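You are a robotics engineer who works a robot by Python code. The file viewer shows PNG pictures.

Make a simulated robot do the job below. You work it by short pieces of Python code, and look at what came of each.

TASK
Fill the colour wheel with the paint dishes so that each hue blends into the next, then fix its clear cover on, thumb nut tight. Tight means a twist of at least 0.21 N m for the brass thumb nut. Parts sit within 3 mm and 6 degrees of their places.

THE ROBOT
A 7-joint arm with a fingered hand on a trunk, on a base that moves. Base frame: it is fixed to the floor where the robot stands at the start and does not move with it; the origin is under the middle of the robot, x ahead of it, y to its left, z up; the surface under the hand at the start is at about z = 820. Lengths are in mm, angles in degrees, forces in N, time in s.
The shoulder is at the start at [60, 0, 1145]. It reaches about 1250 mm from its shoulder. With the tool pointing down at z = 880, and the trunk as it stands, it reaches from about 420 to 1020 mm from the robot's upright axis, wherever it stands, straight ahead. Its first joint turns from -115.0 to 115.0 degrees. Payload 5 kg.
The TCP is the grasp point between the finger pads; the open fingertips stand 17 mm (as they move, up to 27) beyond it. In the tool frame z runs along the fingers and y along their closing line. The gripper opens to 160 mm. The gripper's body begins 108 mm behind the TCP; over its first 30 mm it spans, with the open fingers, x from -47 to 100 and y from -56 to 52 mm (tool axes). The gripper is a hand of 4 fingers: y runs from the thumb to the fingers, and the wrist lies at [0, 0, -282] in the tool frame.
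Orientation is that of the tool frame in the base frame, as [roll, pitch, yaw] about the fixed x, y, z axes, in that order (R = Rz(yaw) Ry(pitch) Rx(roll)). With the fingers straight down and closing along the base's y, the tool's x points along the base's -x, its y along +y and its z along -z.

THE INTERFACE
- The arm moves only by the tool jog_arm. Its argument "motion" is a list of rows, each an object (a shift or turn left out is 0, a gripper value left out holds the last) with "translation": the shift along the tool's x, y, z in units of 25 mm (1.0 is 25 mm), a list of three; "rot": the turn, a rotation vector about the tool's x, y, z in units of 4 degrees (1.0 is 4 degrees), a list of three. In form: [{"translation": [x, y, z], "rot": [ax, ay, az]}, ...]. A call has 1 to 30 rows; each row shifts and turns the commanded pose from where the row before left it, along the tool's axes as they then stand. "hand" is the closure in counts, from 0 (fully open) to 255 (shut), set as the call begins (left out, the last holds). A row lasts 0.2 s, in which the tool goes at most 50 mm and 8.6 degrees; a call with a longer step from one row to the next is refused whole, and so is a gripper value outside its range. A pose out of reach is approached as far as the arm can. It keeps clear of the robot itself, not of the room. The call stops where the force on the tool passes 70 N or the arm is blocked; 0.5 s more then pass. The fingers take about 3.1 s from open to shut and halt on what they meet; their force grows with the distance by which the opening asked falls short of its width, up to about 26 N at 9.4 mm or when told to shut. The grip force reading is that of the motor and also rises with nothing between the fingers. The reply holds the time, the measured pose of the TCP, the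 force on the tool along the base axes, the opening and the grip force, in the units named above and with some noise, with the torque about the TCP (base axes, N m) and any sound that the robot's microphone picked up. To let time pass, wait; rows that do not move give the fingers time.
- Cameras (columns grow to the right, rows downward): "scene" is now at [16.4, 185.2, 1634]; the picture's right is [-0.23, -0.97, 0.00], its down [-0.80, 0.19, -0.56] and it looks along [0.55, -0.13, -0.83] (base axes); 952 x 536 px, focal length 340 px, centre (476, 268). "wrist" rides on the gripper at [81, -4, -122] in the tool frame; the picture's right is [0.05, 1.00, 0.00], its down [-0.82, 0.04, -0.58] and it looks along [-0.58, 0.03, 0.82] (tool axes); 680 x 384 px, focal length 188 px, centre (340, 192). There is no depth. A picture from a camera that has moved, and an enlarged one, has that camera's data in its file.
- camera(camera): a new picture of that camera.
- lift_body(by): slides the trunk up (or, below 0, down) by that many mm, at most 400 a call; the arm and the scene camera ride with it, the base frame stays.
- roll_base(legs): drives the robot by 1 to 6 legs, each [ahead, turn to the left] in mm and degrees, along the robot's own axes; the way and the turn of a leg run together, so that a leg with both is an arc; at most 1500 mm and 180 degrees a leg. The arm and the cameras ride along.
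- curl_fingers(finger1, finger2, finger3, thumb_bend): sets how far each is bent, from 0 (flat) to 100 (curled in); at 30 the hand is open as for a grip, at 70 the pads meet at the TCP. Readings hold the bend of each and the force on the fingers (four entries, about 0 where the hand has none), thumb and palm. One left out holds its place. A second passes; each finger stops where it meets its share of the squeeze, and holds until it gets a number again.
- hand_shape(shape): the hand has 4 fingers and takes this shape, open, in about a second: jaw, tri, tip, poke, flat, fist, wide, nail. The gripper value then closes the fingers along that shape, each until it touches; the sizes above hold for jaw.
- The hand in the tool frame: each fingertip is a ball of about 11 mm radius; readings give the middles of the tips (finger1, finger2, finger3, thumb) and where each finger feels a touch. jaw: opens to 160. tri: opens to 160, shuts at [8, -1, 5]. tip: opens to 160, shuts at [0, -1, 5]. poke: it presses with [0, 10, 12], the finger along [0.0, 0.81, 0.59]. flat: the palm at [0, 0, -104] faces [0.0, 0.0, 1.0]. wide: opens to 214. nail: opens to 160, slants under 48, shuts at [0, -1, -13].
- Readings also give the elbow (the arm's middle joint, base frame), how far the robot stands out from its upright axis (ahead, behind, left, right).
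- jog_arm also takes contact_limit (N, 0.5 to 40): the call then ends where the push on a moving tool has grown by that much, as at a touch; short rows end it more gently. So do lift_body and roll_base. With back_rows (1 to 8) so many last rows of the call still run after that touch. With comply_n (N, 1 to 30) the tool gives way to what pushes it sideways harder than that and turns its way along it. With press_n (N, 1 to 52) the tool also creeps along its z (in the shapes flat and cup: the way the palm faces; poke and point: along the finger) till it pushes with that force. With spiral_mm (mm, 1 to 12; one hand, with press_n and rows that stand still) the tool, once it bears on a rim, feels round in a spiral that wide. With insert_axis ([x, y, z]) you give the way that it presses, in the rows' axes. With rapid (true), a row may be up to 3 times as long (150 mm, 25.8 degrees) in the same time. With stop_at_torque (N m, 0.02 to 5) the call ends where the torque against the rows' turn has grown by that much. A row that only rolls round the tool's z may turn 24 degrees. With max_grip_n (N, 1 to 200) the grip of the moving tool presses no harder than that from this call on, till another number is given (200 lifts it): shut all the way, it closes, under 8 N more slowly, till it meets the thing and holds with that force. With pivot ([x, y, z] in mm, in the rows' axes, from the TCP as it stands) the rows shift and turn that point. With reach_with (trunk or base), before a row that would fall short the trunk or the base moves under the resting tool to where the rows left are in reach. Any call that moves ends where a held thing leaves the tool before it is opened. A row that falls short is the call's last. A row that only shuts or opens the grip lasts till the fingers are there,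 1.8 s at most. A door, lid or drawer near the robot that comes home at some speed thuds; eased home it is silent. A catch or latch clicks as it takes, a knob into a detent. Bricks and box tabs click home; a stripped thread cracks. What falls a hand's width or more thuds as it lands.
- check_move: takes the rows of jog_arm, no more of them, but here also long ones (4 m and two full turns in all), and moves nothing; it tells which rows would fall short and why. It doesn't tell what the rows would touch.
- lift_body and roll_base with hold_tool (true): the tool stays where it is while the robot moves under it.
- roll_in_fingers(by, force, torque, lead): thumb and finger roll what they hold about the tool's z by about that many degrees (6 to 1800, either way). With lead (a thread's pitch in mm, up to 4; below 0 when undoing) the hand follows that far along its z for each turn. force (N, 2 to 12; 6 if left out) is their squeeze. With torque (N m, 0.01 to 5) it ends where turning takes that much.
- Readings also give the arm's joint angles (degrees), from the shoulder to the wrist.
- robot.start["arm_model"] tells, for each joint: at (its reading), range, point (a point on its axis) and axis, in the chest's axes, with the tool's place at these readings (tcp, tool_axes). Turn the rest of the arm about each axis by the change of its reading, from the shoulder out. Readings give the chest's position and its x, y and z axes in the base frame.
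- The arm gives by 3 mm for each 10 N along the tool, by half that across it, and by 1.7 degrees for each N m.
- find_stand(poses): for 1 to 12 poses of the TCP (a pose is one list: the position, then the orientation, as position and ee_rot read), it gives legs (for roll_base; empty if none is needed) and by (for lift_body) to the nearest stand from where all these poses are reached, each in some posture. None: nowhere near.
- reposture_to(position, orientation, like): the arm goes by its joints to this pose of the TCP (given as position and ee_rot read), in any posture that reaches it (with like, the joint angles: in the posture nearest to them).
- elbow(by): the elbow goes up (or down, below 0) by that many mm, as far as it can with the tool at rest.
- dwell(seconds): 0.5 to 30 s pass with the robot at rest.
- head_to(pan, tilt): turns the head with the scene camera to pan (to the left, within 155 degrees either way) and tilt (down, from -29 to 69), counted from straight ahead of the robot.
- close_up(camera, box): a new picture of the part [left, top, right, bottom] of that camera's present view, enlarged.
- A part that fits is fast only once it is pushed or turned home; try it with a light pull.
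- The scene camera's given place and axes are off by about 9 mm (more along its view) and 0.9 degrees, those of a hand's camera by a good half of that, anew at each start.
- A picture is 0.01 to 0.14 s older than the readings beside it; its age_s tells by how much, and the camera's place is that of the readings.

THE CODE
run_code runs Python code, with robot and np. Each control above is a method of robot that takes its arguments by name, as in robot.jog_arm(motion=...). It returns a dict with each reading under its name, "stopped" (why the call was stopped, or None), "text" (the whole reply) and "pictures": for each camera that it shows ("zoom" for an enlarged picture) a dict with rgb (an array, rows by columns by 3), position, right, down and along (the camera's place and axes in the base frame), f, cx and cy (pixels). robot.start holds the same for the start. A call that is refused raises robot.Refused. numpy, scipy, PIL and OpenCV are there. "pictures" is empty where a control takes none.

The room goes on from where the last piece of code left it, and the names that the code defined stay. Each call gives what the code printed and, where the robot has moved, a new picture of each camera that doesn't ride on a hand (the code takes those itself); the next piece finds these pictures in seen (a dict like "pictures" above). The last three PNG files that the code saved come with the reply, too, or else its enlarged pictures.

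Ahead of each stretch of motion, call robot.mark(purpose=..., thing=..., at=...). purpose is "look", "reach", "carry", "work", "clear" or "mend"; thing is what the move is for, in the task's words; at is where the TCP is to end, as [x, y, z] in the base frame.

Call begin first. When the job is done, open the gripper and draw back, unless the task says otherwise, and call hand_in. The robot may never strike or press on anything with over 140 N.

Request:
begin()

```text
The code runs in /workdir/runs/start0.
time_s: 0.0
position: [539.9, 394.2, 1067.6]
ee_rot: [180.0, 0.0, 180.0]
wrist_force: [-0.5, -0.5, -0.3]
ft_torque: [0.01, -0.02, -0.01]
width: 160.2
finger_force: 0.0
shape: jaw
bend: [30.0, 30.0, 30.0, 30.0]
finger forces: [0.1, 0.1, 0.0, 0.0, 0.1, 0.1]
fingertips: [[30.3, 89.9, 7.5], [-0.5, 90.6, 6.4], [-29.9, 89.7, 6.9], [0.5, -91.0, 4.8]]
joint angles: [-19.8, 23.6, 24.6, 105.1, -11.9, 53.8, -40.3]
elbow: [275.8, 97.1, 1585.7]
trunk travel left (down, up): [-500.0, 490.0]
robot x, y, heading: [-2.0, -0.7, 0.2]
stands out: [607.0, 310.0, 496.0, 350.0]
chest position: [-0.1, 0.3, 1144.5]
chest axes: [[1.0, 0.0, -0.0001], [0.0, 1.0, -0.0002], [0.0001, 0.0002, 1.0]]
head pan, tilt: [-13.6, 55.8]
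at 0 s; pictures: scene
```

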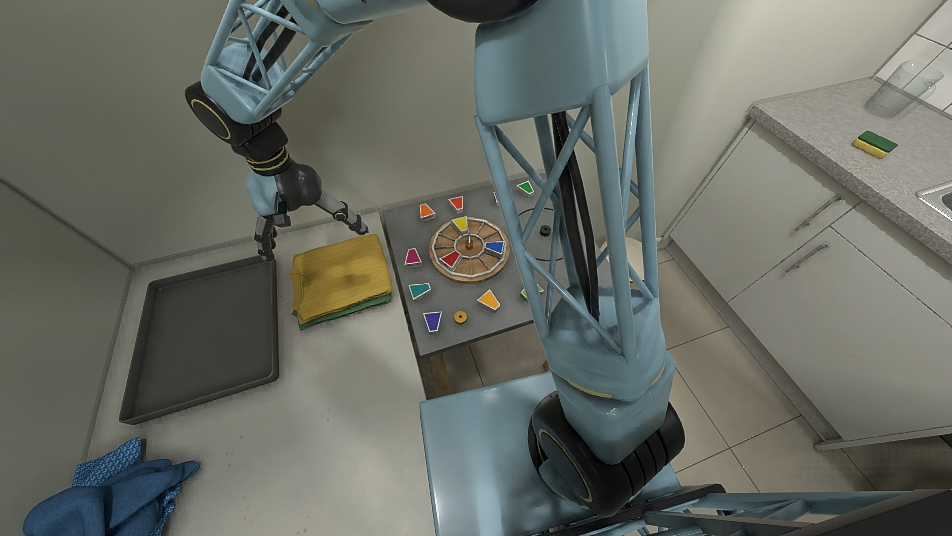

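```python
import json
print(robot.start.keys())
print(robot.start['arm_model'])
p=robot.start['pictures']['scene']
print({k:v for k,v in p.items() if k!='rgb'})
r=robot.close_up(camera='scene',box=[370,160,630,370])
print(r['text'])
r2=robot.camera(camera='wrist')
from PIL import Image
Image.fromarray(r['pictures']['zoom']['rgb']).save('z0.png')
Image.fromarray(r2['pictures']['wrist']['rgb']).save('w0.png')
print(r['pictures']['zoom']['rgb'].shape)
```

```text
dict_keys(['stopped', 'text', 'time_s', 'position', 'ee_rot', 'wrist_force', 'ft_torque', 'width', 'finger_force', 'shape', 'bend', 'finger forces', 'fingertips', 'joint angles', 'elbow', 'trunk travel left (down, up)', 'robot x, y, heading', 'stands out', 'chest position', 'chest axes', 'head pan, tilt', 'pictures', 'arm_model'])
{'at': [-19.78, 23.63, 24.65, 105.06, -11.94, 53.85, -40.31], 'range': [[-112.0, 112.0], [-18.0, 155.0], [-147.0, 147.0], [2.0, 147.0], [-164.0, 164.0], [-115.0, 115.0], [-172.0, 172.0]], 'point': [[59.9, -0.2, -99.9], [59.9, -0.2, 0.1], [116.4, 20.1, 137.3], [275.9, 96.5, 441.7], [375.9, 200.6, 388.9], [539.6, 393.6, 204.1], [539.6, 393.6, 134.1]], 'axis': [[0.0001, 0.0002, -1.0], [-0.3384, 0.941, 0.0002], [0.3771, 0.1355, 0.9162], [-0.6671, 0.7259, 0.1672], [0.5224, 0.6159, -0.5897], [-0.7626, 0.6469, 0.0002], [0.0, 0.0003, -1.0]], 'slides': [False, False, False, False, False, False, False], 'tcp': [539.6, 393.6, -77.6], 'tool_axes': [[-1.0, 0.0, 0.0], [0.0, 1.0, 0.0003], [0.0, 0.0003, -1.0]]}
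{'position': array([  16.4,  185.2, 1634. ]), 'right': array([-2.346e-01, -9.721e-01,  2.000e-04]), 'down': array([-0.8036,  0.1938, -0.5627]), 'along': array([ 0.5469, -0.1322, -0.8267]), 'f': 339.6, 'cx': 476.0, 'cy': 268.0, 'age_s': 0.131}
2.55 times; it has an f, cx and cy of its own
(536, 952, 3)
at 0 s; pictures: z0.png, w0.png
```

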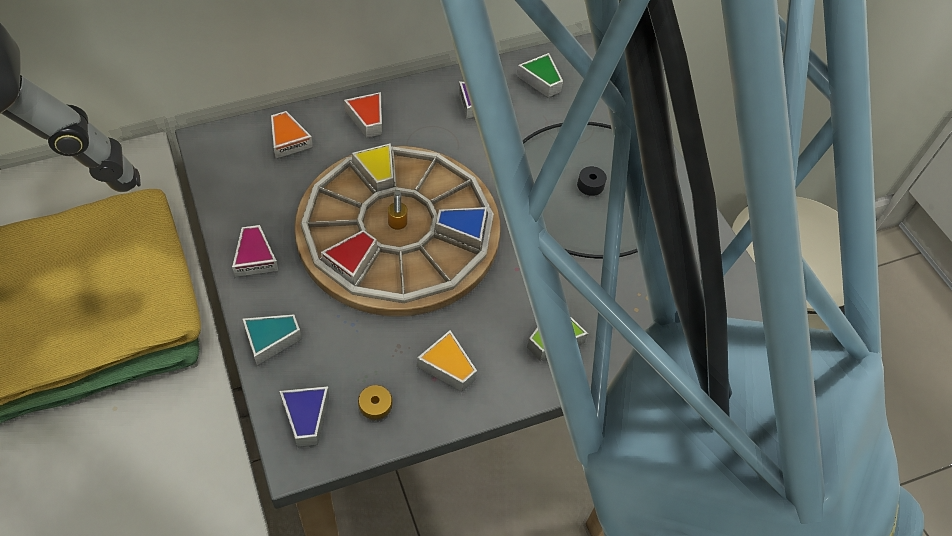

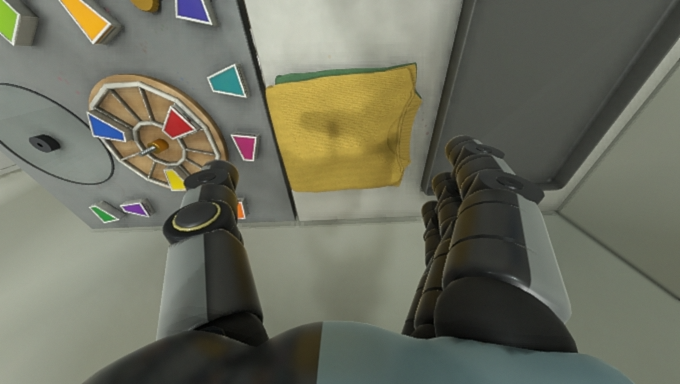

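```python
import cv2, pickle
Z={}
def zoom(cam,box,name):
    r=robot.close_up(camera=cam,box=box); p=r['pictures']['zoom']; Z[name]=p
    Image.fromarray(p['rgb']).save(name+'.png'); print(name,r['text'],p['f'],p['cx'],p['cy'],p['rgb'].shape); return p
Z['w0']=r2['pictures']['wrist']
print({k:v for k,v in Z['w0'].items() if k!='rgb'})
zoom('scene',[390,205,548,294],'s_wheel')
zoom('scene',[385,265,543,354],'s_near')
zoom('scene',[400,160,558,249],'s_far')
```

```text
{'position': array([ 458.4,  389.5, 1190. ]), 'right': array([-4.980e-02,  9.988e-01, -3.000e-04]), 'down': array([0.816 , 0.0409, 0.5765]), 'along': array([ 0.5757,  0.0284, -0.8171]), 'f': 188.3, 'cx': 340.0, 'cy': 192.0, 'age_s': 0.142}
s_wheel 6.02 times; it has an f, cx and cy of its own 2045.1 518.2 379.4 (536, 952, 3)
s_near 6.02 times; it has an f, cx and cy of its own 2045.1 548.3 18.1 (536, 952, 3)
s_far 6.02 times; it has an f, cx and cy of its own 2045.1 457.9 650.4 (536, 952, 3)
at 0 s; pictures: s_wheel.png, s_near.png, s_far.png
```

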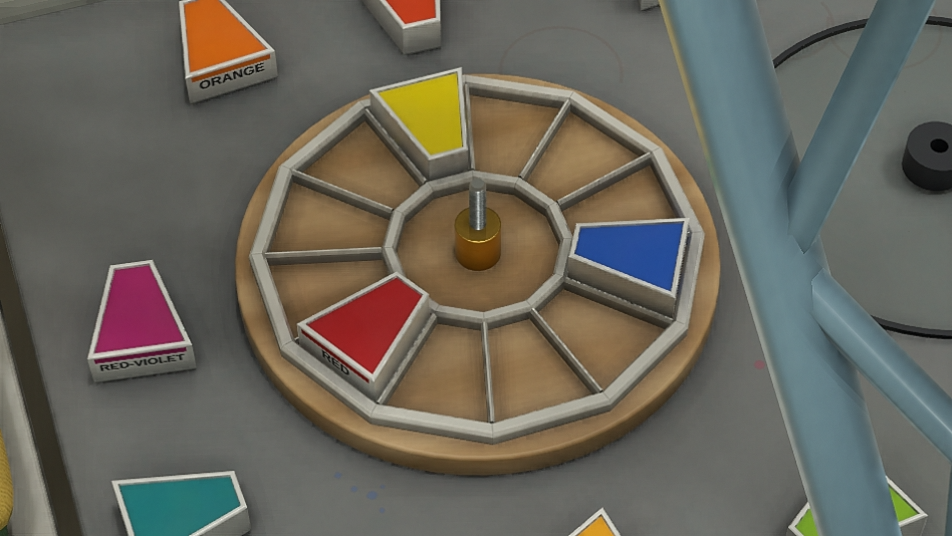

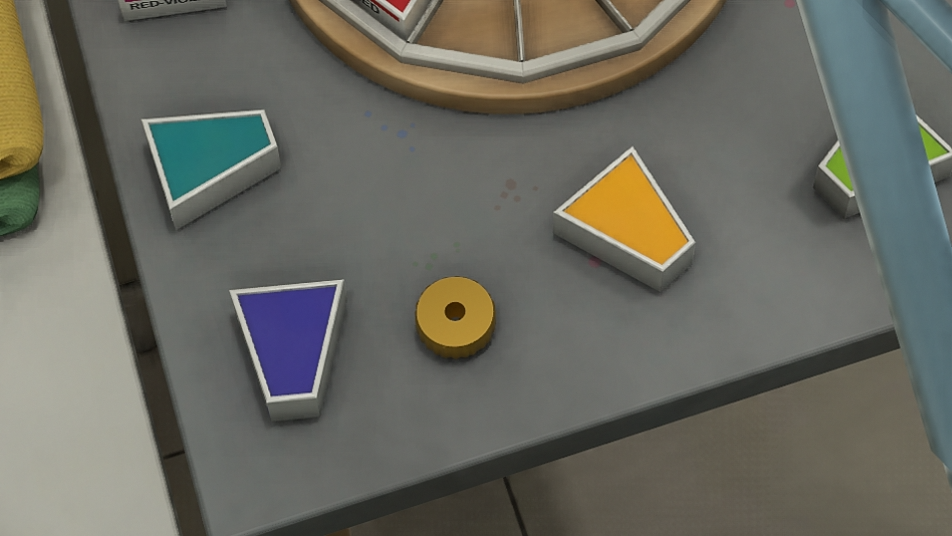

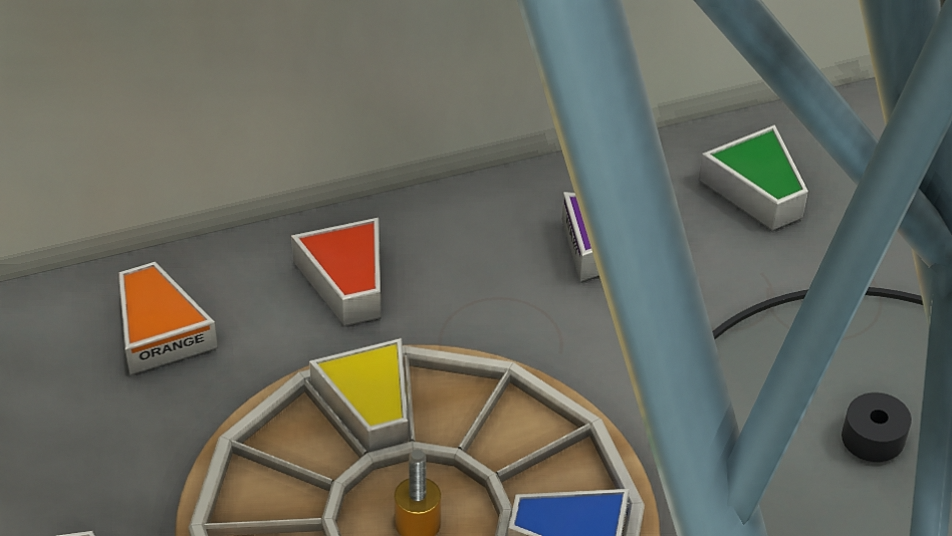

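```python
zoom('wrist',[60,60,280,200],'w_wheel')
zoom('wrist',[0,0,260,140],'w_near')
zoom('wrist',[0,70,260,240],'w_far')
```

```text
w_wheel 2.74 times; it has an f, cx and cy of its own 516.5 806.3 362.1 (384, 680, 3)
w_near 2.62 times; it has an f, cx and cy of its own 492.5 889.2 502.2 (384, 680, 3)
w_far 2.26 times; it has an f, cx and cy of its own 425.4 768.0 275.6 (384, 680, 3)
at 0 s; pictures: w_wheel.png, w_near.png, w_far.png
```

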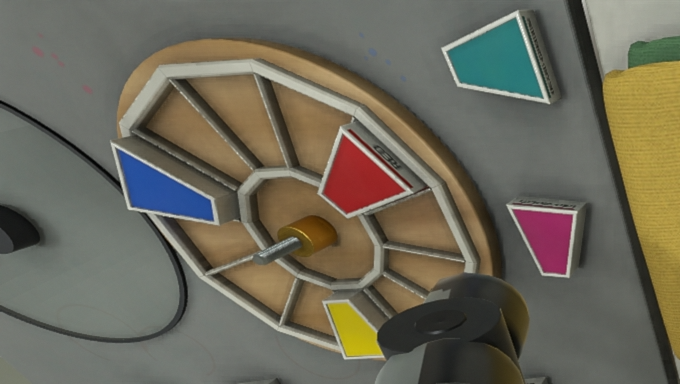

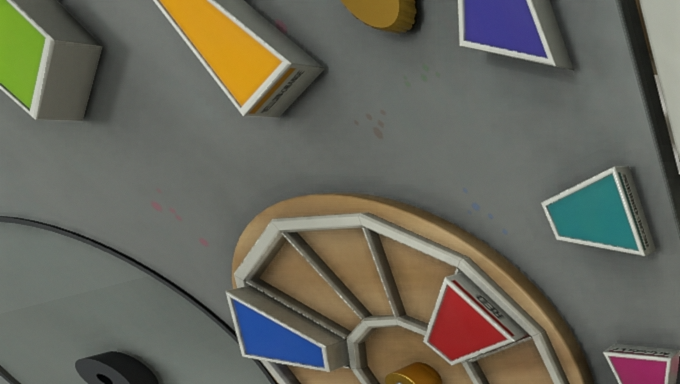

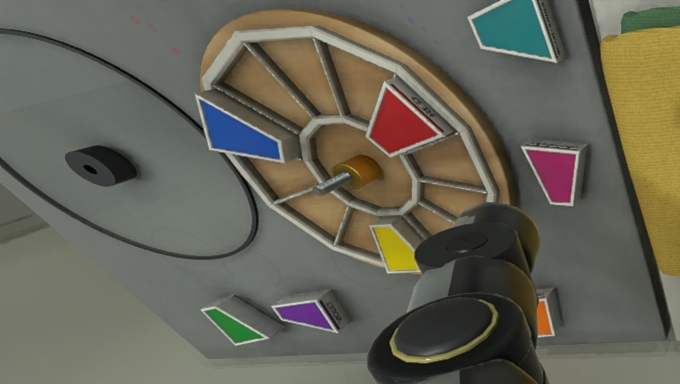

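```python
np.set_printoptions(precision=1,suppress=True,linewidth=150)
def ray(p,u,v):
    d=np.array(p['along'])+np.array(p['right'])*(u-p['cx'])/p['f']+np.array(p['down'])*(v-p['cy'])/p['f']
    return np.array(p['position'],float),d/np.linalg.norm(d)
def onz(p,u,v,z):
    o,d=ray(p,u,v); return o+d*(z-o[2])/d[2]
def proj(p,X):
    X=np.atleast_2d(X)-p['position']; a=X@p['along']
    return np.c_[p['cx']+p['f']*(X@p['right'])/a,p['cy']+p['f']*(X@p['down'])/a]
def tri(*obs):
    A=np.zeros((3,3));b=np.zeros(3);rs=[]
    for n,u,v in obs:
        o,d=ray(Z[n],u,v);M=np.eye(3)-np.outer(d,d);A+=M;b+=M@o;rs.append((o,M))
    X=np.linalg.solve(A,b);return X,[round(float(np.linalg.norm(M@(X-o))),1) for o,M in rs]
for nm,a,b in [('red il',('s_wheel',398,273),('w_wheel',349,217)),('red ir',('s_wheel',431,295),('w_wheel',318,191)),('red or',('s_wheel',372,382),('w_wheel',342,125)),('red ol',('s_wheel',298,325),('w_wheel',413,190)),
 ('stud top',('s_wheel',477,183),('w_wheel',258,258)),
 ('blue o1',('s_wheel',689,219),('w_wheel',128,209)),('blue o2',('s_wheel',676,295),('w_wheel',110,141)),('blue i1',('s_wheel',576,224),('w_wheel',219,224)),
 ('mag 1',('s_wheel',88,359),('w_wheel',579,211)),('mag 2',('s_wheel',192,344),('w_wheel',506,205)),('mag 3',('s_wheel',152,261),('w_wheel',544,275)),('mag 4',('s_wheel',110,265),('w_wheel',570,277)),
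 ('teal 1',('s_near',142,119),('w_wheel',550,104)),('teal 2',('s_near',171,208),('w_wheel',519,11)),('teal 3',('s_near',277,145),('w_wheel',442,48)),('teal 4',('s_near',264,110),('w_wheel',459,86)),
 ('knob',('s_far',878,416),('w_far',89,169)),('green',('s_far',774,126),('w_far',235,345)),
 ('amber',('s_near',554,212),('w_near',291,63)),('amber b',('s_near',554,233),('w_near',324,68)),
 ]:
    print(nm,*tri(a,b))
```

```text
red il [588.3 105.1 872.2] [3.2, 3.2]
red ir [572.8  92.8 871.3] [3.2, 3.2]
red or [531.6 128.6 873.9] [1.5, 1.5]
red ol [566.9 155.9 876.9] [2.7, 2.7]
stud top [607.3  62.3 900.6] [4.7, 4.7]
blue o1 [591.9 -37.7 866.6] [2.8, 2.8]
blue o2 [549.9 -19.  866.9] [2.6, 2.6]
blue i1 [598.8  16.5 869.2] [3.5, 3.5]
mag 1 [576.  251.4 871.1] [1.7, 1.7]
mag 2 [576.1 204.3 867. ] [1.8, 1.8]
mag 3 [625.2 216.  867.9] [3.5, 3.5]
mag 4 [623.8 235.4 872.2] [3.7, 3.7]
teal 1 [514.  247.9 867.6] [0.9, 0.9]
teal 2 [470.2 241.  863.1] [2.0, 2.0]
teal 3 [490.3 192.8 861.7] [0.5, 0.5]
teal 4 [508.8 195.7 862.1] [0.1, 0.1]
knob [ 623.4 -179.4  845.7] [3.3, 3.3]
green [ 833.9 -195.8  846.8] [6.4, 6.4]
amber [434.5  81.2 852.9] [1.0, 1.0]
amber b [434.3  81.1 834.5] [1.2, 1.2]
at 0 s; pictures: none, as the robot has not moved
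```

```python
def mosaic(cam,box,name,s=6):
    # stitch 6x tiles into one picture with the camera's own centre
    W,H={'scene':(952,536),'wrist':(680,384)}[cam]
    tw,th=W/s,H/s
    l,t,r_,b=box
    out=np.zeros((int((b-t)*s),int((r_-l)*s),3),np.uint8)
    base=robot.camera(camera=cam)['pictures'][cam]
    F=base['f']*s; CX=(base['cx']-l)*s; CY=(base['cy']-t)*s
    nx=int(np.ceil((r_-l)/(tw-4))); ny=int(np.ceil((b-t)/(th-4)))
    xs=np.linspace(l,max(l,r_-int(tw)),nx); ys=np.linspace(t,max(t,b-int(th)),ny)
    poses=[]
    for y in ys:
        for x in xs:
            x0=min(int(round(x)),W-int(tw)); y0=min(int(round(y)),H-int(th))
            p=robot.close_up(camera=cam,box=[x0,y0,x0+int(tw),y0+int(th)])['pictures']['zoom']
            k=F/p['f']
            M=np.array([[k,0,CX-k*p['cx']+0.5*(k-1)],[0,k,CY-k*p['cy']+0.5*(k-1)]])
            w=cv2.warpAffine(p['rgb'],M,(out.shape[1],out.shape[0]),flags=cv2.INTER_LINEAR,borderMode=cv2.BORDER_REPLICATE)
            m=cv2.warpAffine(np.ones(p['rgb'].shape[:2],np.uint8),M,(out.shape[1],out.shape[0]),flags=cv2.INTER_NEAREST)
            out[m>0]=w[m>0]; poses.append(np.r_[p['position'],p['right'],p['down'],p['along']])
    poses=np.array(poses); q=poses.mean(0)
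    P=dict(rgb=out,position=q[:3],right=q[3:6],down=q[6:9],along=q[9:],f=F,cx=CX-0.5,cy=CY-0.5,cam=cam)
    Z[name]=P
    print(name,out.shape,len(poses),'pose sd',poses.std(0)[:3].round(2),poses.std(0)[3:].max().round(5))
    return P
S0=mosaic('scene',[375,165,600,345],'S0')
W0=mosaic('wrist',[0,0,280,235],'W0')
Image.fromarray(S0['rgb']).save('S0.png');Image.fromarray(W0['rgb']).save('W0.png')
```

```text
S0 (1080, 1350, 3) 6 pose sd [0. 0. 0.] 0.0
W0 (1410, 1680, 3) 12 pose sd [0. 0. 0.] 0.0
at 0 s; pictures: S0.png, W0.png
```

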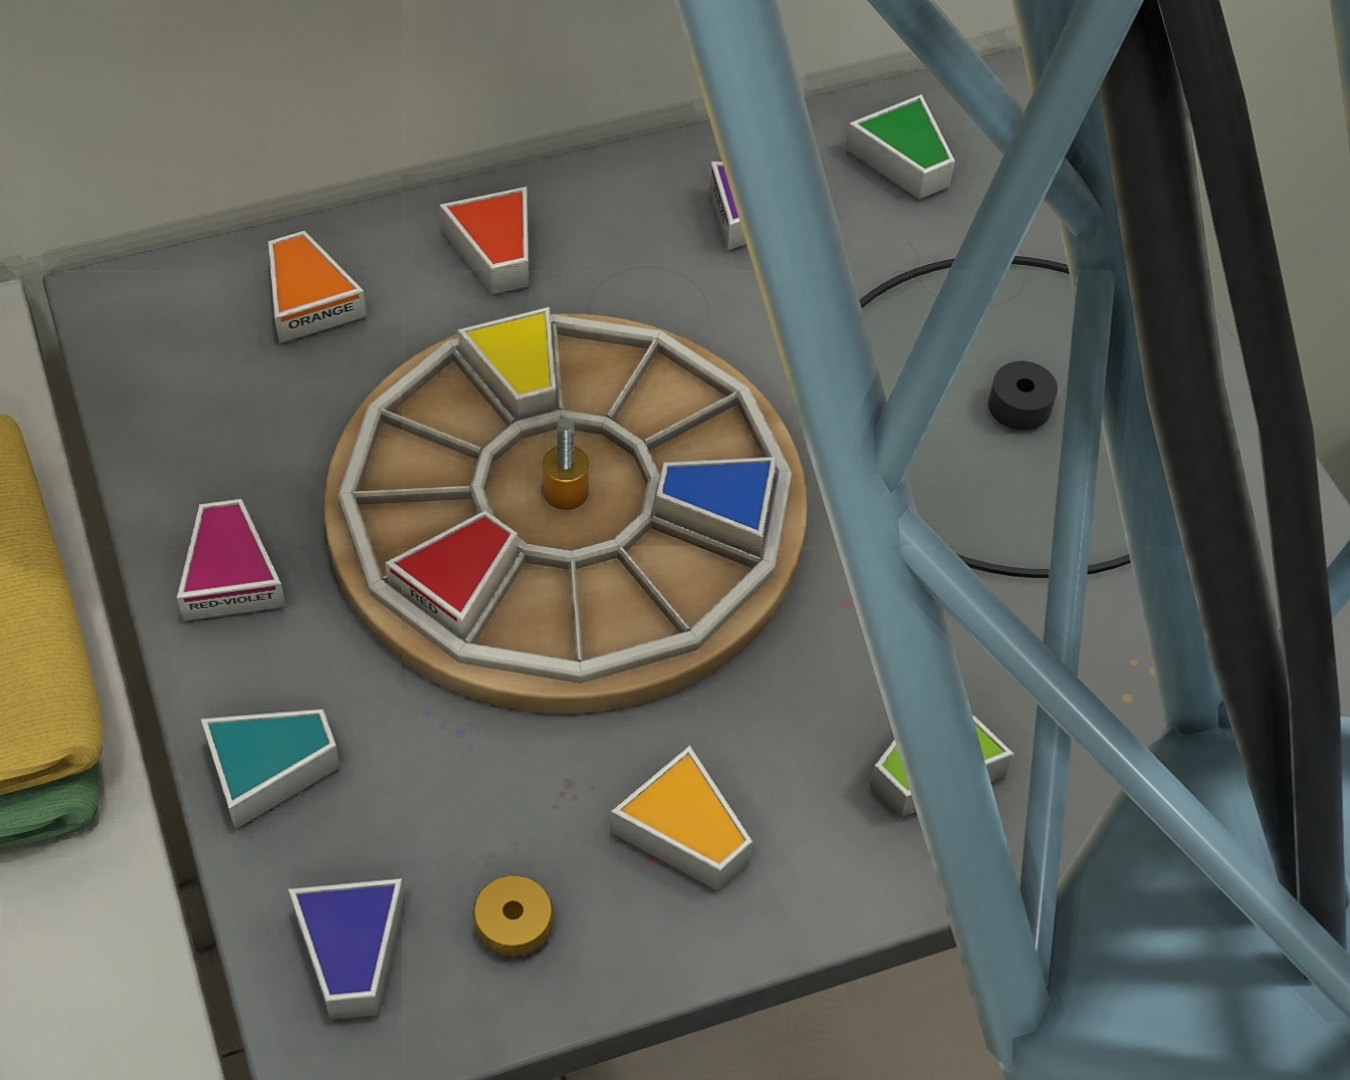

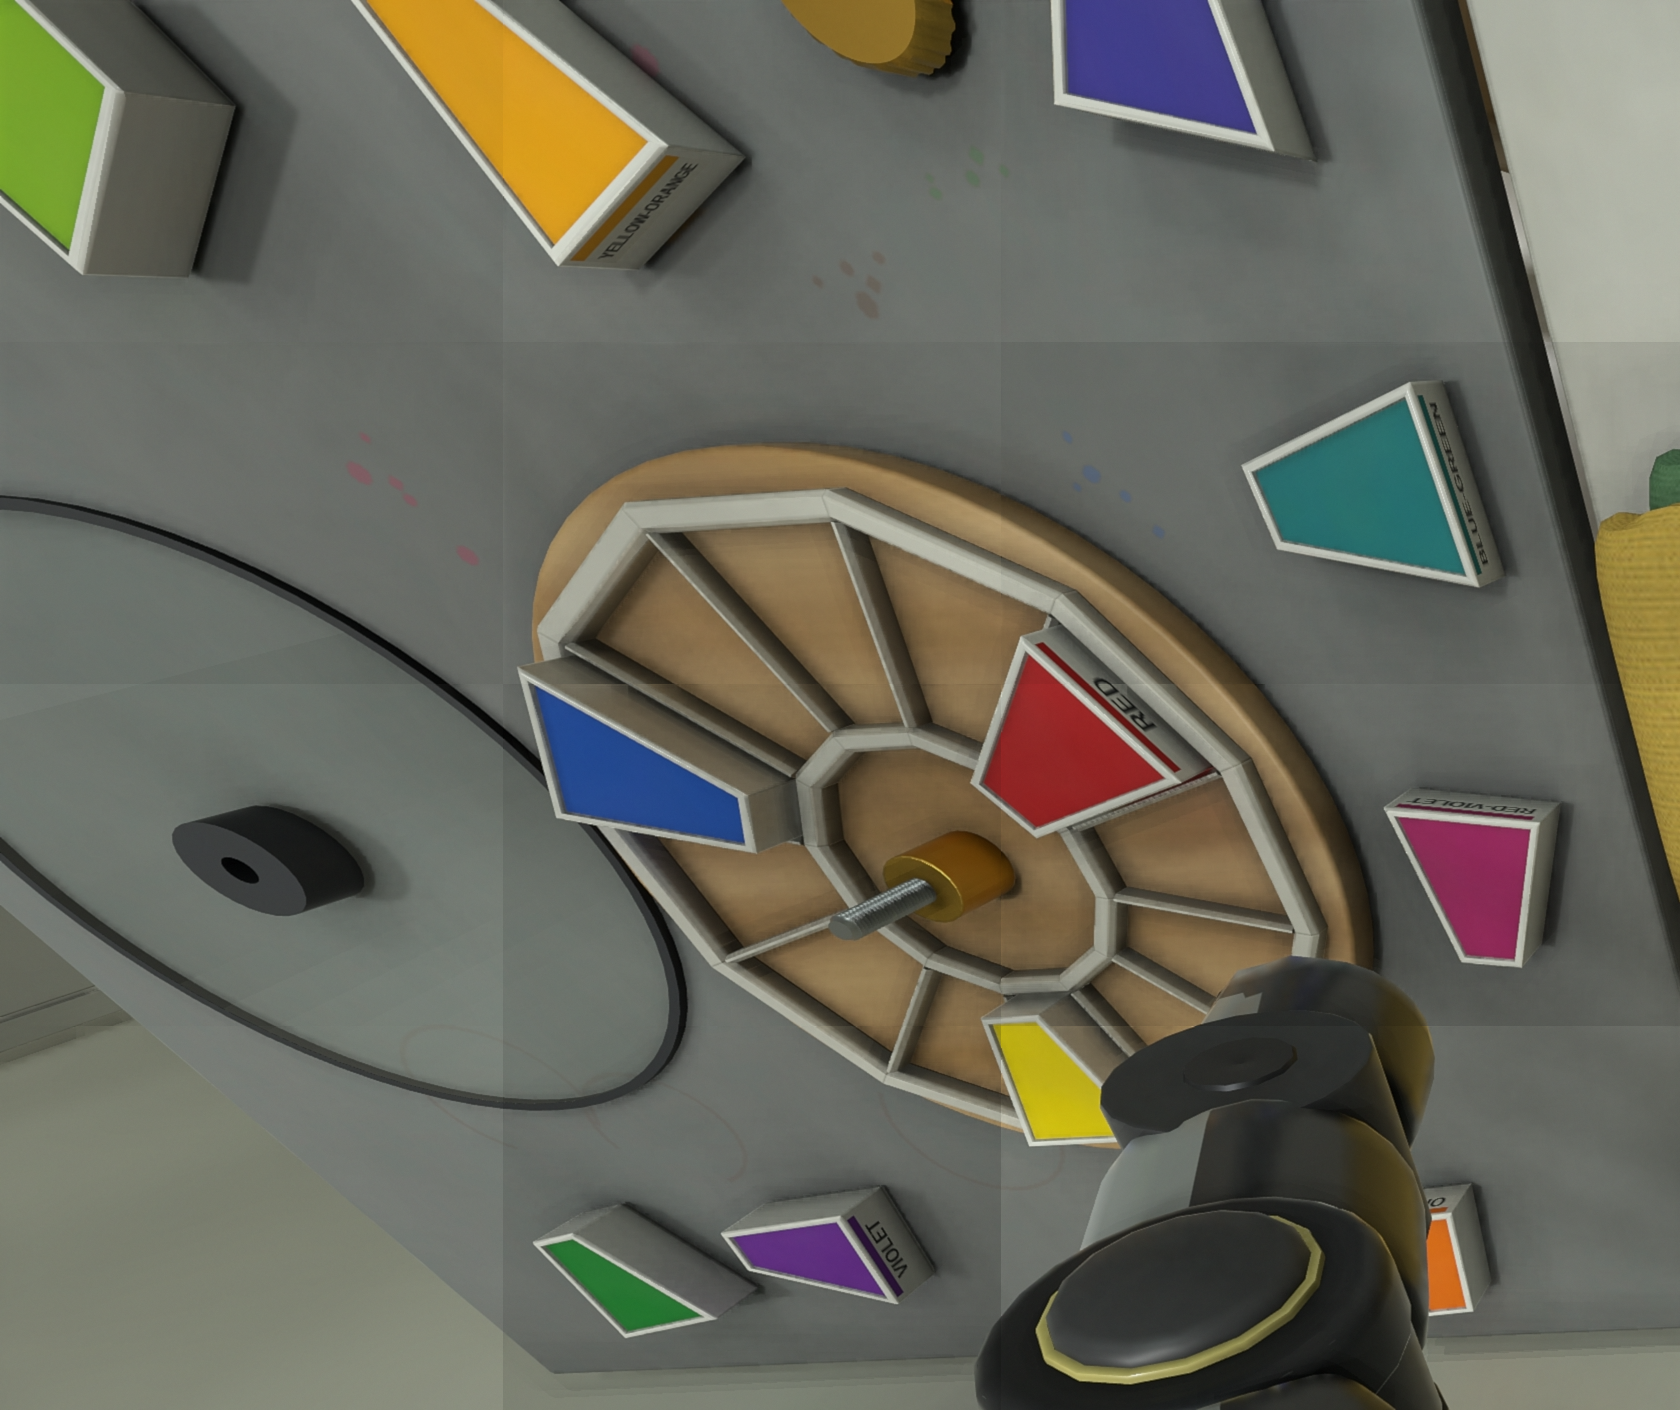

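```python
from scipy.optimize import least_squares
from scipy.spatial.transform import Rotation as Rot
from scipy.ndimage import map_coordinates, gaussian_filter
def camR(p):
    R=np.c_[p['right'],p['down'],p['along']]; U,_,Vt=np.linalg.svd(R); return U@Vt
def corr(p,P,key=None):
    c=P['cam_'+p['cam']]; R=camR(p)
    pos=np.array(p['position'])+R@c[:3]; R=R@Rot.from_rotvec(np.radians(c[3:])).as_matrix()
    if key and 'v_'+key in P:
        e=P['v_'+key]; pos=pos+e[:3]; R=Rot.from_rotvec(np.radians(e[3:])).as_matrix()@R
    q=dict(p); q.update(position=pos,right=R[:,0],down=R[:,1],along=R[:,2]); return q
def dishpts(P,n,top=True,pose=None):
    L,a,b,h=P['shape']; x,y,th=P['d_'+n][:3] if pose is None else pose[:3]
    z=(P['zf'][0] if n in INW else P['zt'][0])+(h if top else 0)
    c,s=np.cos(np.radians(th)),np.sin(np.radians(th))
    loc=np.array([[-L/2,a],[-L/2,-a],[L/2,-b],[L/2,b]])  # CCW: NL,NR,WR,WL ; th points narrow->wide
    return np.c_[x+c*loc[:,0]-s*loc[:,1],y+s*loc[:,0]+c*loc[:,1],np.full(4,z)]
INW={'R','Y','B'}
# corners listed NL,NR,WR,WL (None = hidden)
obs={'S0':{'RV':([(241,500),(200,504),(178,597),(281,583)],[None,None,(180,620),(285,605)]),
 'BG':([(336,744),(323,710),(201,719),(230,808)],[(339,766),None,None,(235,827)]),
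 'BV':([(327,999),(375,994),(402,879),(289,889)],[(331,1019),(377,1013),None,None]),
 'YO':([(719,870),(752,841),(690,746),(611,811)],[(717,890),(750,862),None,(612,833)]),
 'O':([(304,231),(268,240),(274,318),(363,290)],[None,None,(279,343),(366,316)]),
 'RO':([(492,268),(528,259),(527,187),(440,205)],[(495,294),(529,285),None,None]),
 'G':([(924,174),(954,161),(922,95),(848,123)],[(921,199),None,None,None]),
 'V':([None,None,(711,162),(729,224)],[None]*4),
 'YG':([(873,765),(907,795),(1013,753),None],[None]*4),
 'R':([(517,533),(485,512),(386,567),(459,622)],[None]*4),
 'Y':([(519,401),(555,391),(549,308),(458,332)],[None]*4),
 'B':([(663,463),(657,495),(762,534),(775,458)],[None]*4)},
 'W0':{'RV':([(1461,962),(1522,967),(1538,822),(1384,808)],[None,None,(1560,802),None]),
 'BG':([(1241,466),(1278,549),(1481,586),(1412,383)],[None,None,(1502,574),(1441,381)]),
 'BV':([None,None,(1055,104),(1274,151)],[None,None,None,(1313,160)]),
 'YO':([None,None,(558,265),(667,146)],[None,None,(643,268),(744,156)]),
 'G':([(569,1235),(533,1244),(627,1337),(716,1319)],[None,None,None,(757,1291)]),
 'V':([(722,1234),(749,1269),(897,1303),(841,1217)],[None,None,(934,1270),(884,1187)]),
 'YG':([(83,274),(123,92),None,None],[(190,276),(234,105),None,None]),
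 'R':([(971,783),(1037,836),(1183,782),(1025,637)],[None]*4),
 'Y':([(1041,1015),(982,1020),(1030,1146),None],[None]*4),
 'B':([(755,852),(747,796),(518,668),(557,818)],[None]*4)}}
P={'cam_scene':np.zeros(6),'cam_wrist':np.zeros(6),'zt':np.array([840.]),'zf':np.array([852.]),'shape':np.array([49.,10,23.5,20])}
for n in obs['S0']:
    for v in ['S0','W0']:
        if n in obs[v] and all(c is not None for c in obs[v][n][0]):
            X=np.array([onz(Z[v],*c,862) for c in obs[v][n][0]]); d=X[2:].mean(0)-X[:2].mean(0)
            P['d_'+n]=np.r_[X.mean(0)[:2],np.degrees(np.arctan2(d[1],d[0]))]; break
P['d_YG']=np.array([430,-60,-70.])
def solve(P,fun,keys,**kw):
    x0=np.concatenate([P[k] for k in keys]); 
    def unp(x):
        Q=dict(P);i=0
        for k in keys: Q[k]=x[i:i+len(P[k])];i+=len(P[k])
        return Q
    s=least_squares(lambda x:fun(unp(x)),x0,**kw); Q=unp(s.x)
    try:
        sd=np.sqrt(np.diag(np.linalg.inv(s.jac.T@s.jac))); SD=unp(sd)
    except Exception: SD=None
    return Q,s,SD
def priors(Q):
    return np.r_[Q['cam_scene']/np.array([5,5,8,.55,.55,.55]),Q['cam_wrist']/np.array([3,3,4,.33,.33,.33])]
def f0(Q):
    r=[]
    for v in obs:
        c=corr(Z[v],Q)
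        for n,(t,b) in obs[v].items():
            for top,l in ((True,t),(False,b)):
                uv=proj(c,dishpts(Q,n,top))
                for k,o in enumerate(l):
                    if o is not None: r+=list((uv[k]-o)/1.0)
    return np.r_[r,priors(Q)]
P,s,SD=solve(P,f0,list(P),loss='soft_l1')
np.set_printoptions(precision=2)
print('rms',np.sqrt((s.fun**2).mean()),np.abs(s.fun).max())
for k in P: print(k,P[k],SD[k])
```

```text
rms 11.277127854377056 83.18076801402867
cam_scene [ 7.95  0.94 10.01 -0.3   0.53 -0.63] [ 8.26  3.49 13.39  0.15  0.28  0.3 ]
cam_wrist [ 1.78  0.73 -1.15 -0.35 -0.06  0.22] [3.62 2.82 4.22 0.14 0.22 0.29]
zt [813.33] [10.18]
zf [829.68] [9.82]
shape [52.92 10.04 24.17 19.62] [1.26 0.25 0.58 0.51]
d_RV [616.31 210.47 177.06] [5.97 5.5  0.44]
d_BG [501.65 203.99  97.67] [4.09 5.5  0.4 ]
d_BV [399.88 186.38  -7.08] [3.58 5.79 0.42]
d_YO [424.19  29.3   30.29] [3.95 9.02 0.41]
d_O [ 786.38  147.49 -169.66] [9.59 6.94 0.58]
d_RO [792.81  41.37   4.25] [9.88 9.07 0.69]
d_G [ 811.68 -199.27   16.46] [10.79 14.44  0.56]
d_V [ 791.25 -109.12   86.43] [10.15 12.36  0.51]
d_R [573.06 102.79 125.26] [5.31 7.5  0.43]
d_Y [687.96  50.89   5.71] [7.62 8.7  0.52]
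d_B [ 586.08  -23.25 -114.06] [ 5.82 10.22  0.43]
d_YG [440.03 -91.1  -93.4 ] [10.06 11.96 19.15]
at 0 s; pictures: none, as the robot has not moved
```

```python
for v in obs:
    c=corr(Z[v],P)
    for n,(t,b) in obs[v].items():
        for top,l in ((True,t),(False,b)):
            uv=proj(c,dishpts(P,n,top))
            print(v,n,top,[tuple((uv[k]-o).round(1).tolist()) for k,o in enumerate(l) if o is not None])
```

```text
S0 RV True [(0.3, -1.0), (-0.2, 0.6), (-0.4, 0.3), (-0.4, -0.1)]
S0 RV False [(4.2, 0.5), (0.4, 1.2)]
S0 BG True [(-0.3, 0.8), (-0.1, -1.0), (0.2, 0.0), (-0.7, -0.7)]
S0 BG False [(0.8, 0.5), (0.4, 1.4)]
S0 BV True [(-0.5, 0.9), (-0.1, 1.2), (0.1, -1.0), (0.3, -0.6)]
S0 BV False [(0.1, -0.5), (1.6, 0.9)]
S0 YO True [(0.7, -0.1), (-0.1, 0.6), (-0.7, 0.0), (0.6, -0.0)]
S0 YO False [(-0.0, 0.2), (-1.3, 0.2), (-1.1, -1.1)]
S0 O True [(-0.1, -0.3), (0.2, 1.3), (0.6, -0.7), (-0.4, 0.5)]
S0 O False [(0.1, -0.3), (-0.3, -0.1)]
S0 RO True [(0.2, -0.1), (0.7, 0.9), (-0.8, -0.5), (0.5, -0.2)]
S0 RO False [(-1.6, -0.5), (0.3, 0.5)]
S0 G True [(0.6, -0.7), (0.5, -0.1), (-1.1, -0.0), (2.0, 0.5)]
S0 G False [(-1.4, 0.2)]
S0 V True [(-0.0, 0.6), (-0.3, 1.1)]
S0 V False []
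S0 YG True [(6.0, -41.8), (-17.0, -33.9), (-0.4, 18.3)]
S0 YG False []
S0 R True [(-0.9, 1.2), (0.1, -0.6), (-0.8, -4.3), (1.2, -1.8)]
S0 R False []
S0 Y True [(-2.6, -1.1), (-0.1, -0.9), (-0.2, -0.1), (0.0, -1.7)]
S0 Y False []
S0 B True [(1.0, 0.2), (-0.1, 0.6), (0.1, 2.5), (1.4, -0.4)]
S0 B False []
W0 RV True [(1.3, -0.1), (-0.7, -0.1), (0.4, 0.4), (0.3, 0.1)]
W0 RV False [(-0.6, 0.4)]
W0 BG True [(1.3, 0.2), (-0.4, -0.1), (-2.4, -0.2), (-2.5, -0.0)]
W0 BG False [(2.9, 0.5), (0.6, -0.0)]
W0 BV True [(0.3, -0.0), (-1.5, -0.7)]
W0 BV False [(2.3, 1.2)]
W0 YO True [(0.7, -0.1), (-0.0, -0.8)]
W0 YO False [(-5.1, 1.1), (-0.2, 0.3)]
W0 G True [(2.5, -0.3), (0.1, -0.4), (-0.2, 1.7), (-0.6, 0.6)]
W0 G False [(-0.1, -2.1)]
W0 V True [(-0.3, -1.3), (-0.2, 0.3), (0.9, 0.8), (0.3, -0.2)]
W0 V False [(0.1, 3.3), (-2.5, 0.4)]
W0 YG True [(83.2, -69.8), (-30.3, 0.9)]
W0 YG False [(78.8, -64.1), (-30.2, 2.2)]
W0 R True [(1.2, -1.6), (0.1, 0.1), (-1.1, 0.3), (-0.1, -0.4)]
W0 R False []
W0 Y True [(-2.0, -0.0), (0.1, -2.2), (0.4, -0.5)]
W0 Y False []
W0 B True [(1.2, 0.9), (-0.1, -0.3), (-0.1, 0.3), (0.2, -0.2)]
W0 B False []
at 0 s; pictures: none, as the robot has not moved
```

```python
c=corr(Z['S0'],P)
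X=np.array([onz(c,*q,P['zt'][0]+P['shape'][3]) for q in obs['S0']['YG'][0][:3]]);print(X)
d=X[1]-X[0]; th=np.degrees(np.arctan2(d[1],d[0]))+90
P['d_YG']=np.r_[X[:2].mean(0)[:2]+26*np.array([np.cos(np.radians(th)),np.sin(np.radians(th))]),th]
cw=corr(Z['W0'],P)
print([onz(cw,*q,P['zt'][0]+P['shape'][3]) for q in obs['W0']['YG'][0][:2]])
obs['W0'].pop('YG')
P,s,SD=solve(P,f0,list(P),loss='soft_l1')
print('rms',np.sqrt((s.fun**2).mean()),np.abs(s.fun).max())
for k in P: print(k,P[k],SD[k])
def tri2(*o):
    A=np.zeros((3,3));b=np.zeros(3);rs=[]
    for n,u,v in o:
        o_,d=ray(corr(Z[n],P,n),u,v);M=np.eye(3)-np.outer(d,d);A+=M;b+=M@o_;rs.append((o_,M))
    X=np.linalg.solve(A,b);return X,[round(float(np.linalg.norm(M@(X-o_))),1) for o_,M in rs]
c=corr(Z['S0'],P);cw=corr(Z['W0'],P);zt=P['zt'][0]
print('far edge',onz(c,45,272,zt),onz(c,1020,48,zt),onz(cw,553,1372,zt),onz(cw,1680,1328,zt))
print('near edge',onz(c,500,1062,zt),onz(c,950,930,zt))
print('stud top',tri2(('S0',566,425),('W0',846,926)))
print('hub top',tri2(('S0',565,464),('W0',920,889)))
print('knob',tri2(('S0',1025,385),('W0',239,870)))
print('nut',onz(c,513,910,zt+12),np.linalg.norm(onz(c,474,912,zt+12)-onz(c,552,912,zt+12)))
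print('wall vertex',tri2(('S0',580,668),('W0',835,503)),tri2(('S0',696,636),('W0',634,517)),tri2(('S0',347,495),('W0',1312,935)))
print('inner vertex',tri2(('S0',573,555),('W0',912,738)),tri2(('S0',478,492),('W0',1105,897)))
```

```text
[[ 431.38  -56.04  832.95]
 [ 413.38  -66.15  832.95]
 [ 423.24 -119.48  832.95]]
[array([466.58, -98.36, 832.95]), array([431.09, -56.91, 832.95])]
rms 1.0669753742724835 5.245715065935428
cam_scene [ 7.29  1.45  9.74 -0.24  0.58 -0.62] [ 7.84  3.55 12.92  0.15  0.27  0.3 ]
cam_wrist [ 1.65  0.9  -1.14 -0.44 -0.03  0.21] [3.51 2.88 4.21 0.14 0.21 0.29]
zt [813.01] [9.9]
zf [829.37] [9.55]
shape [52.99 10.02 24.21 19.66] [1.22 0.24 0.56 0.5 ]
d_RV [617.31 210.28 177.06] [5.9  5.29 0.44]
d_BG [502.46 203.85  97.66] [4.11 5.28 0.4 ]
d_BV [400.59 186.29  -7.08] [3.6  5.54 0.41]
d_YO [424.95  29.08  30.27] [3.97 8.64 0.4 ]
d_O [ 787.73  147.12 -169.68] [9.38 6.72 0.58]
d_RO [794.19  40.85   4.23] [9.66 8.76 0.68]
d_G [ 813.19 -200.21   16.44] [10.54 13.95  0.56]
d_V [ 792.73 -109.91   86.43] [ 9.92 11.93  0.5 ]
d_R [573.97 102.51 125.27] [5.27 7.2  0.43]
d_Y [689.1   50.43   5.72] [7.48 8.38 0.53]
d_B [ 587.04  -23.66 -114.06] [5.76 9.83 0.43]
d_YG [434.39 -85.52 -64.35] [ 4.35 11.13  0.72]
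far edge [835.14 281.85 813.01] [ 892.13 -296.43  813.01] [ 891.31 -299.54  813.01] [837.68 242.35 813.01]
near edge [340.44 133.81 813.01] [355.48 -69.92 813.01]
stud top (array([616.57,  42.89, 878.53]), [0.4, 0.4])
hub top (array([615.71,  43.57, 851.14]), [0.2, 0.2])
knob (array([ 629.35, -200.69,  830.45]), [0.3, 0.3])
nut [401.97 114.97 825.01] 33.622663833185634
wall vertex (array([510.58,  60.49, 833.11]), [0.6, 0.6]) (array([516.2 ,   3.55, 833.34]), [0.1, 0.1]) (array([636.5 , 148.29, 830.12]), [0.1, 0.1])
inner vertex (array([573.81,  49.2 , 833.92]), [0.1, 0.1]) (array([623.77,  85.34, 832.08]), [1.0, 1.0])
at 0 s; pictures: none, as the robot has not moved
```

```python
H0=mosaic('scene',[180,80,400,280],'H0',s=5)
Image.fromarray(H0['rgb']).save('H0.png')
cw=corr(Z['W0'],P)
print('skirting',onz(cw,0,1022,80),onz(cw,90,990,80),onz(cw,0,1060,0),onz(cw,120,1020,0))
print(robot.start['text'])
Image.fromarray(mosaic('wrist',[100,100,620,384],'HW0',s=3)['rgb']).save('HW0.png')
```

```text
H0 (1000, 1100, 3) 4 pose sd [0. 0. 0.] 0.0
skirting [ 1180.31 -1851.17    80.  ] [ 1134.11 -1713.08    80.  ] [ 1287.59 -2065.48     0.  ] [ 1222.91 -1867.05     0.  ]
time_s: 0.0
position: [539.9, 394.2, 1067.6]
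ee_rot: [180.0, 0.0, 180.0]
wrist_force: [-0.5, -0.5, -0.3]
ft_torque: [0.01, -0.02, -0.01]
width: 160.2
finger_force: 0.0
shape: jaw
bend: [30.0, 30.0, 30.0, 30.0]
finger forces: [0.1, 0.1, 0.0, 0.0, 0.1, 0.1]
fingertips: [[30.3, 89.9, 7.5], [-0.5, 90.6, 6.4], [-29.9, 89.7, 6.9], [0.5, -91.0, 4.8]]
joint angles: [-19.8, 23.6, 24.6, 105.1, -11.9, 53.8, -40.3]
elbow: [275.8, 97.1, 1585.7]
trunk travel left (down, up): [-500.0, 490.0]
robot x, y, heading: [-2.0, -0.7, 0.2]
stands out: [607.0, 310.0, 496.0, 350.0]
chest position: [-0.1, 0.3, 1144.5]
chest axes: [[1.0, 0.0, -0.0001], [0.0, 1.0, -0.0002], [0.0001, 0.0002, 1.0]]
head pan, tilt: [-13.6, 55.8]
HW0 (852, 1560, 3) 9 pose sd [0. 0. 0.] 0.0
at 0 s; pictures: H0.png, HW0.png
```

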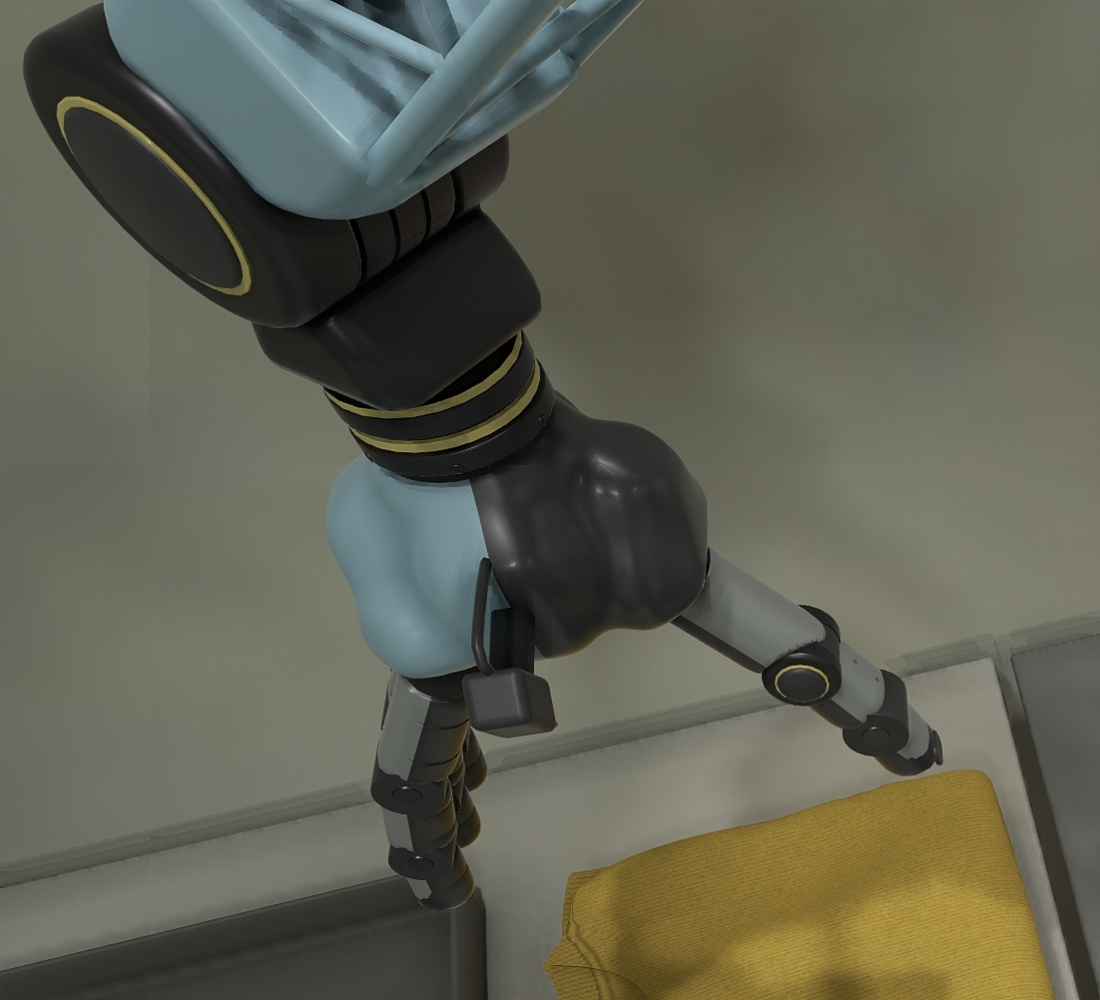

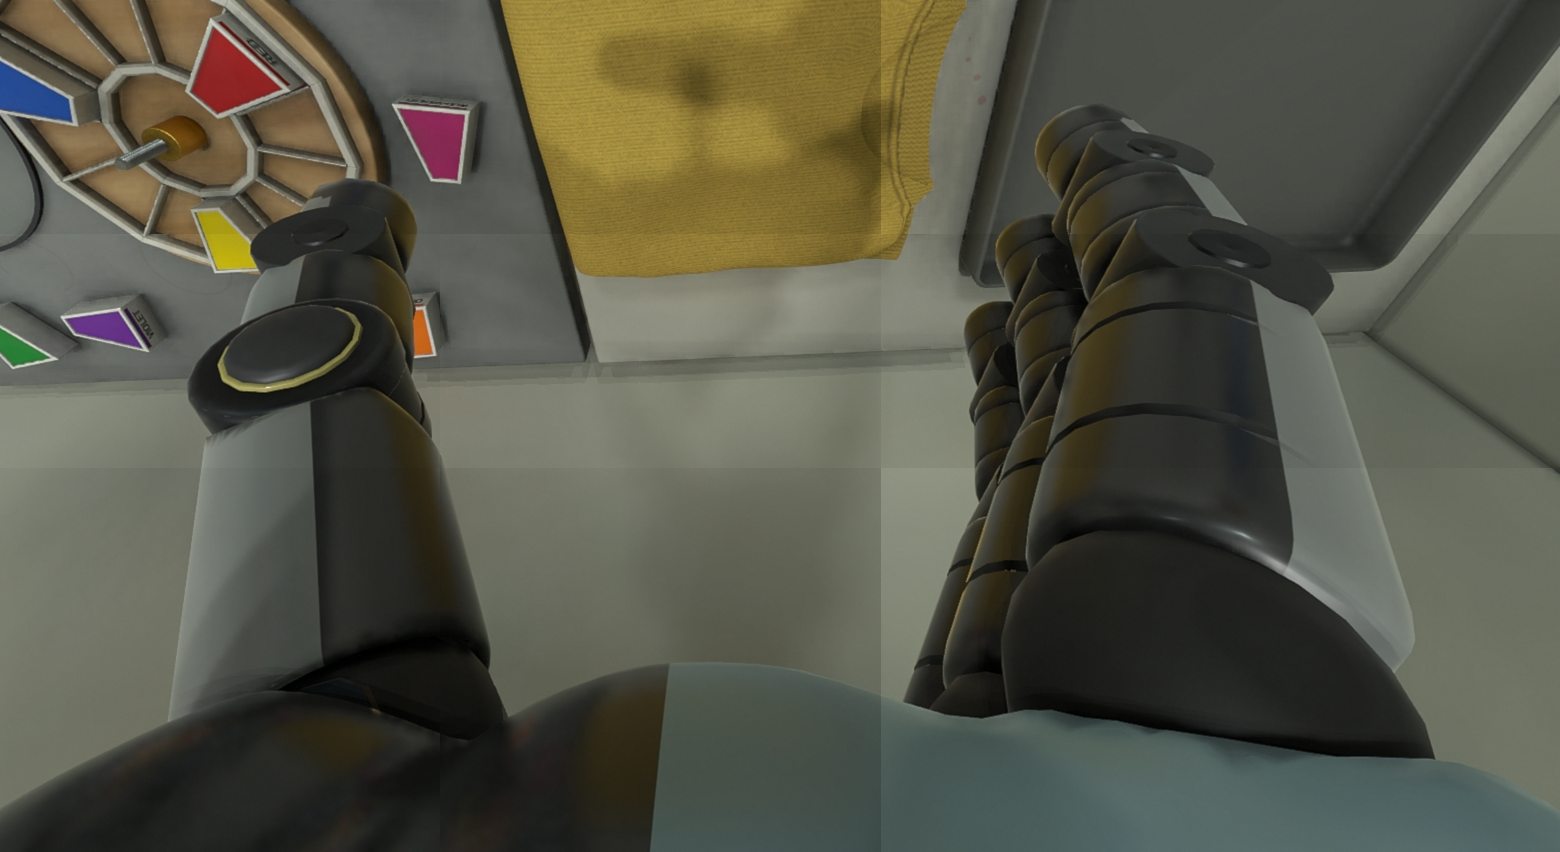

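```python
robot.mark(purpose='reach',thing='blue-green paint dish',at=[502,204,840])
r=robot.hand_shape(shape='tip'); print(r['text'])
H1=mosaic('scene',[180,80,400,280],'H1',s=4)
Image.fromarray(H1['rgb']).save('H1.png')
Image.fromarray(robot.camera(camera='wrist')['pictures']['wrist']['rgb']).save('w.png')
```

```text
time_s: 0.9
position: [539.9, 394.2, 1067.6]
ee_rot: [180.0, 0.0, 180.0]
wrist_force: [-0.4, -1.0, 0.2]
ft_torque: [0.01, 0.01, 0.0]
width: 160.2
finger_force: 0.1
shape: tip
bend: [3.0, 30.0, 3.0, 25.0]
finger forces: [0.0, 0.1, 0.1, 0.0, 0.1, 0.0]
fingertips: [[29.8, 123.5, -13.2], [-0.5, 90.6, 6.4], [-30.7, 122.7, -13.2], [0.6, -92.9, 3.8]]
joint angles: [-19.8, 23.6, 24.7, 105.1, -11.9, 53.8, -40.3]
elbow: [275.8, 97.1, 1585.7]
trunk travel left (down, up): [-500.0, 490.0]
robot x, y, heading: [-2.0, -0.7, 0.2]
stands out: [607.0, 310.0, 532.0, 350.0]
chest position: [-0.1, 0.4, 1144.5]
chest axes: [[1.0, 0.0, -0.0001], [0.0, 1.0, -0.0002], [0.0001, 0.0002, 1.0]]
head pan, tilt: [-13.6, 55.8]
H1 (800, 880, 3) 2 pose sd [0. 0. 0.] 0.0
at 1 s; pictures: scene, H1.png, w.png
```

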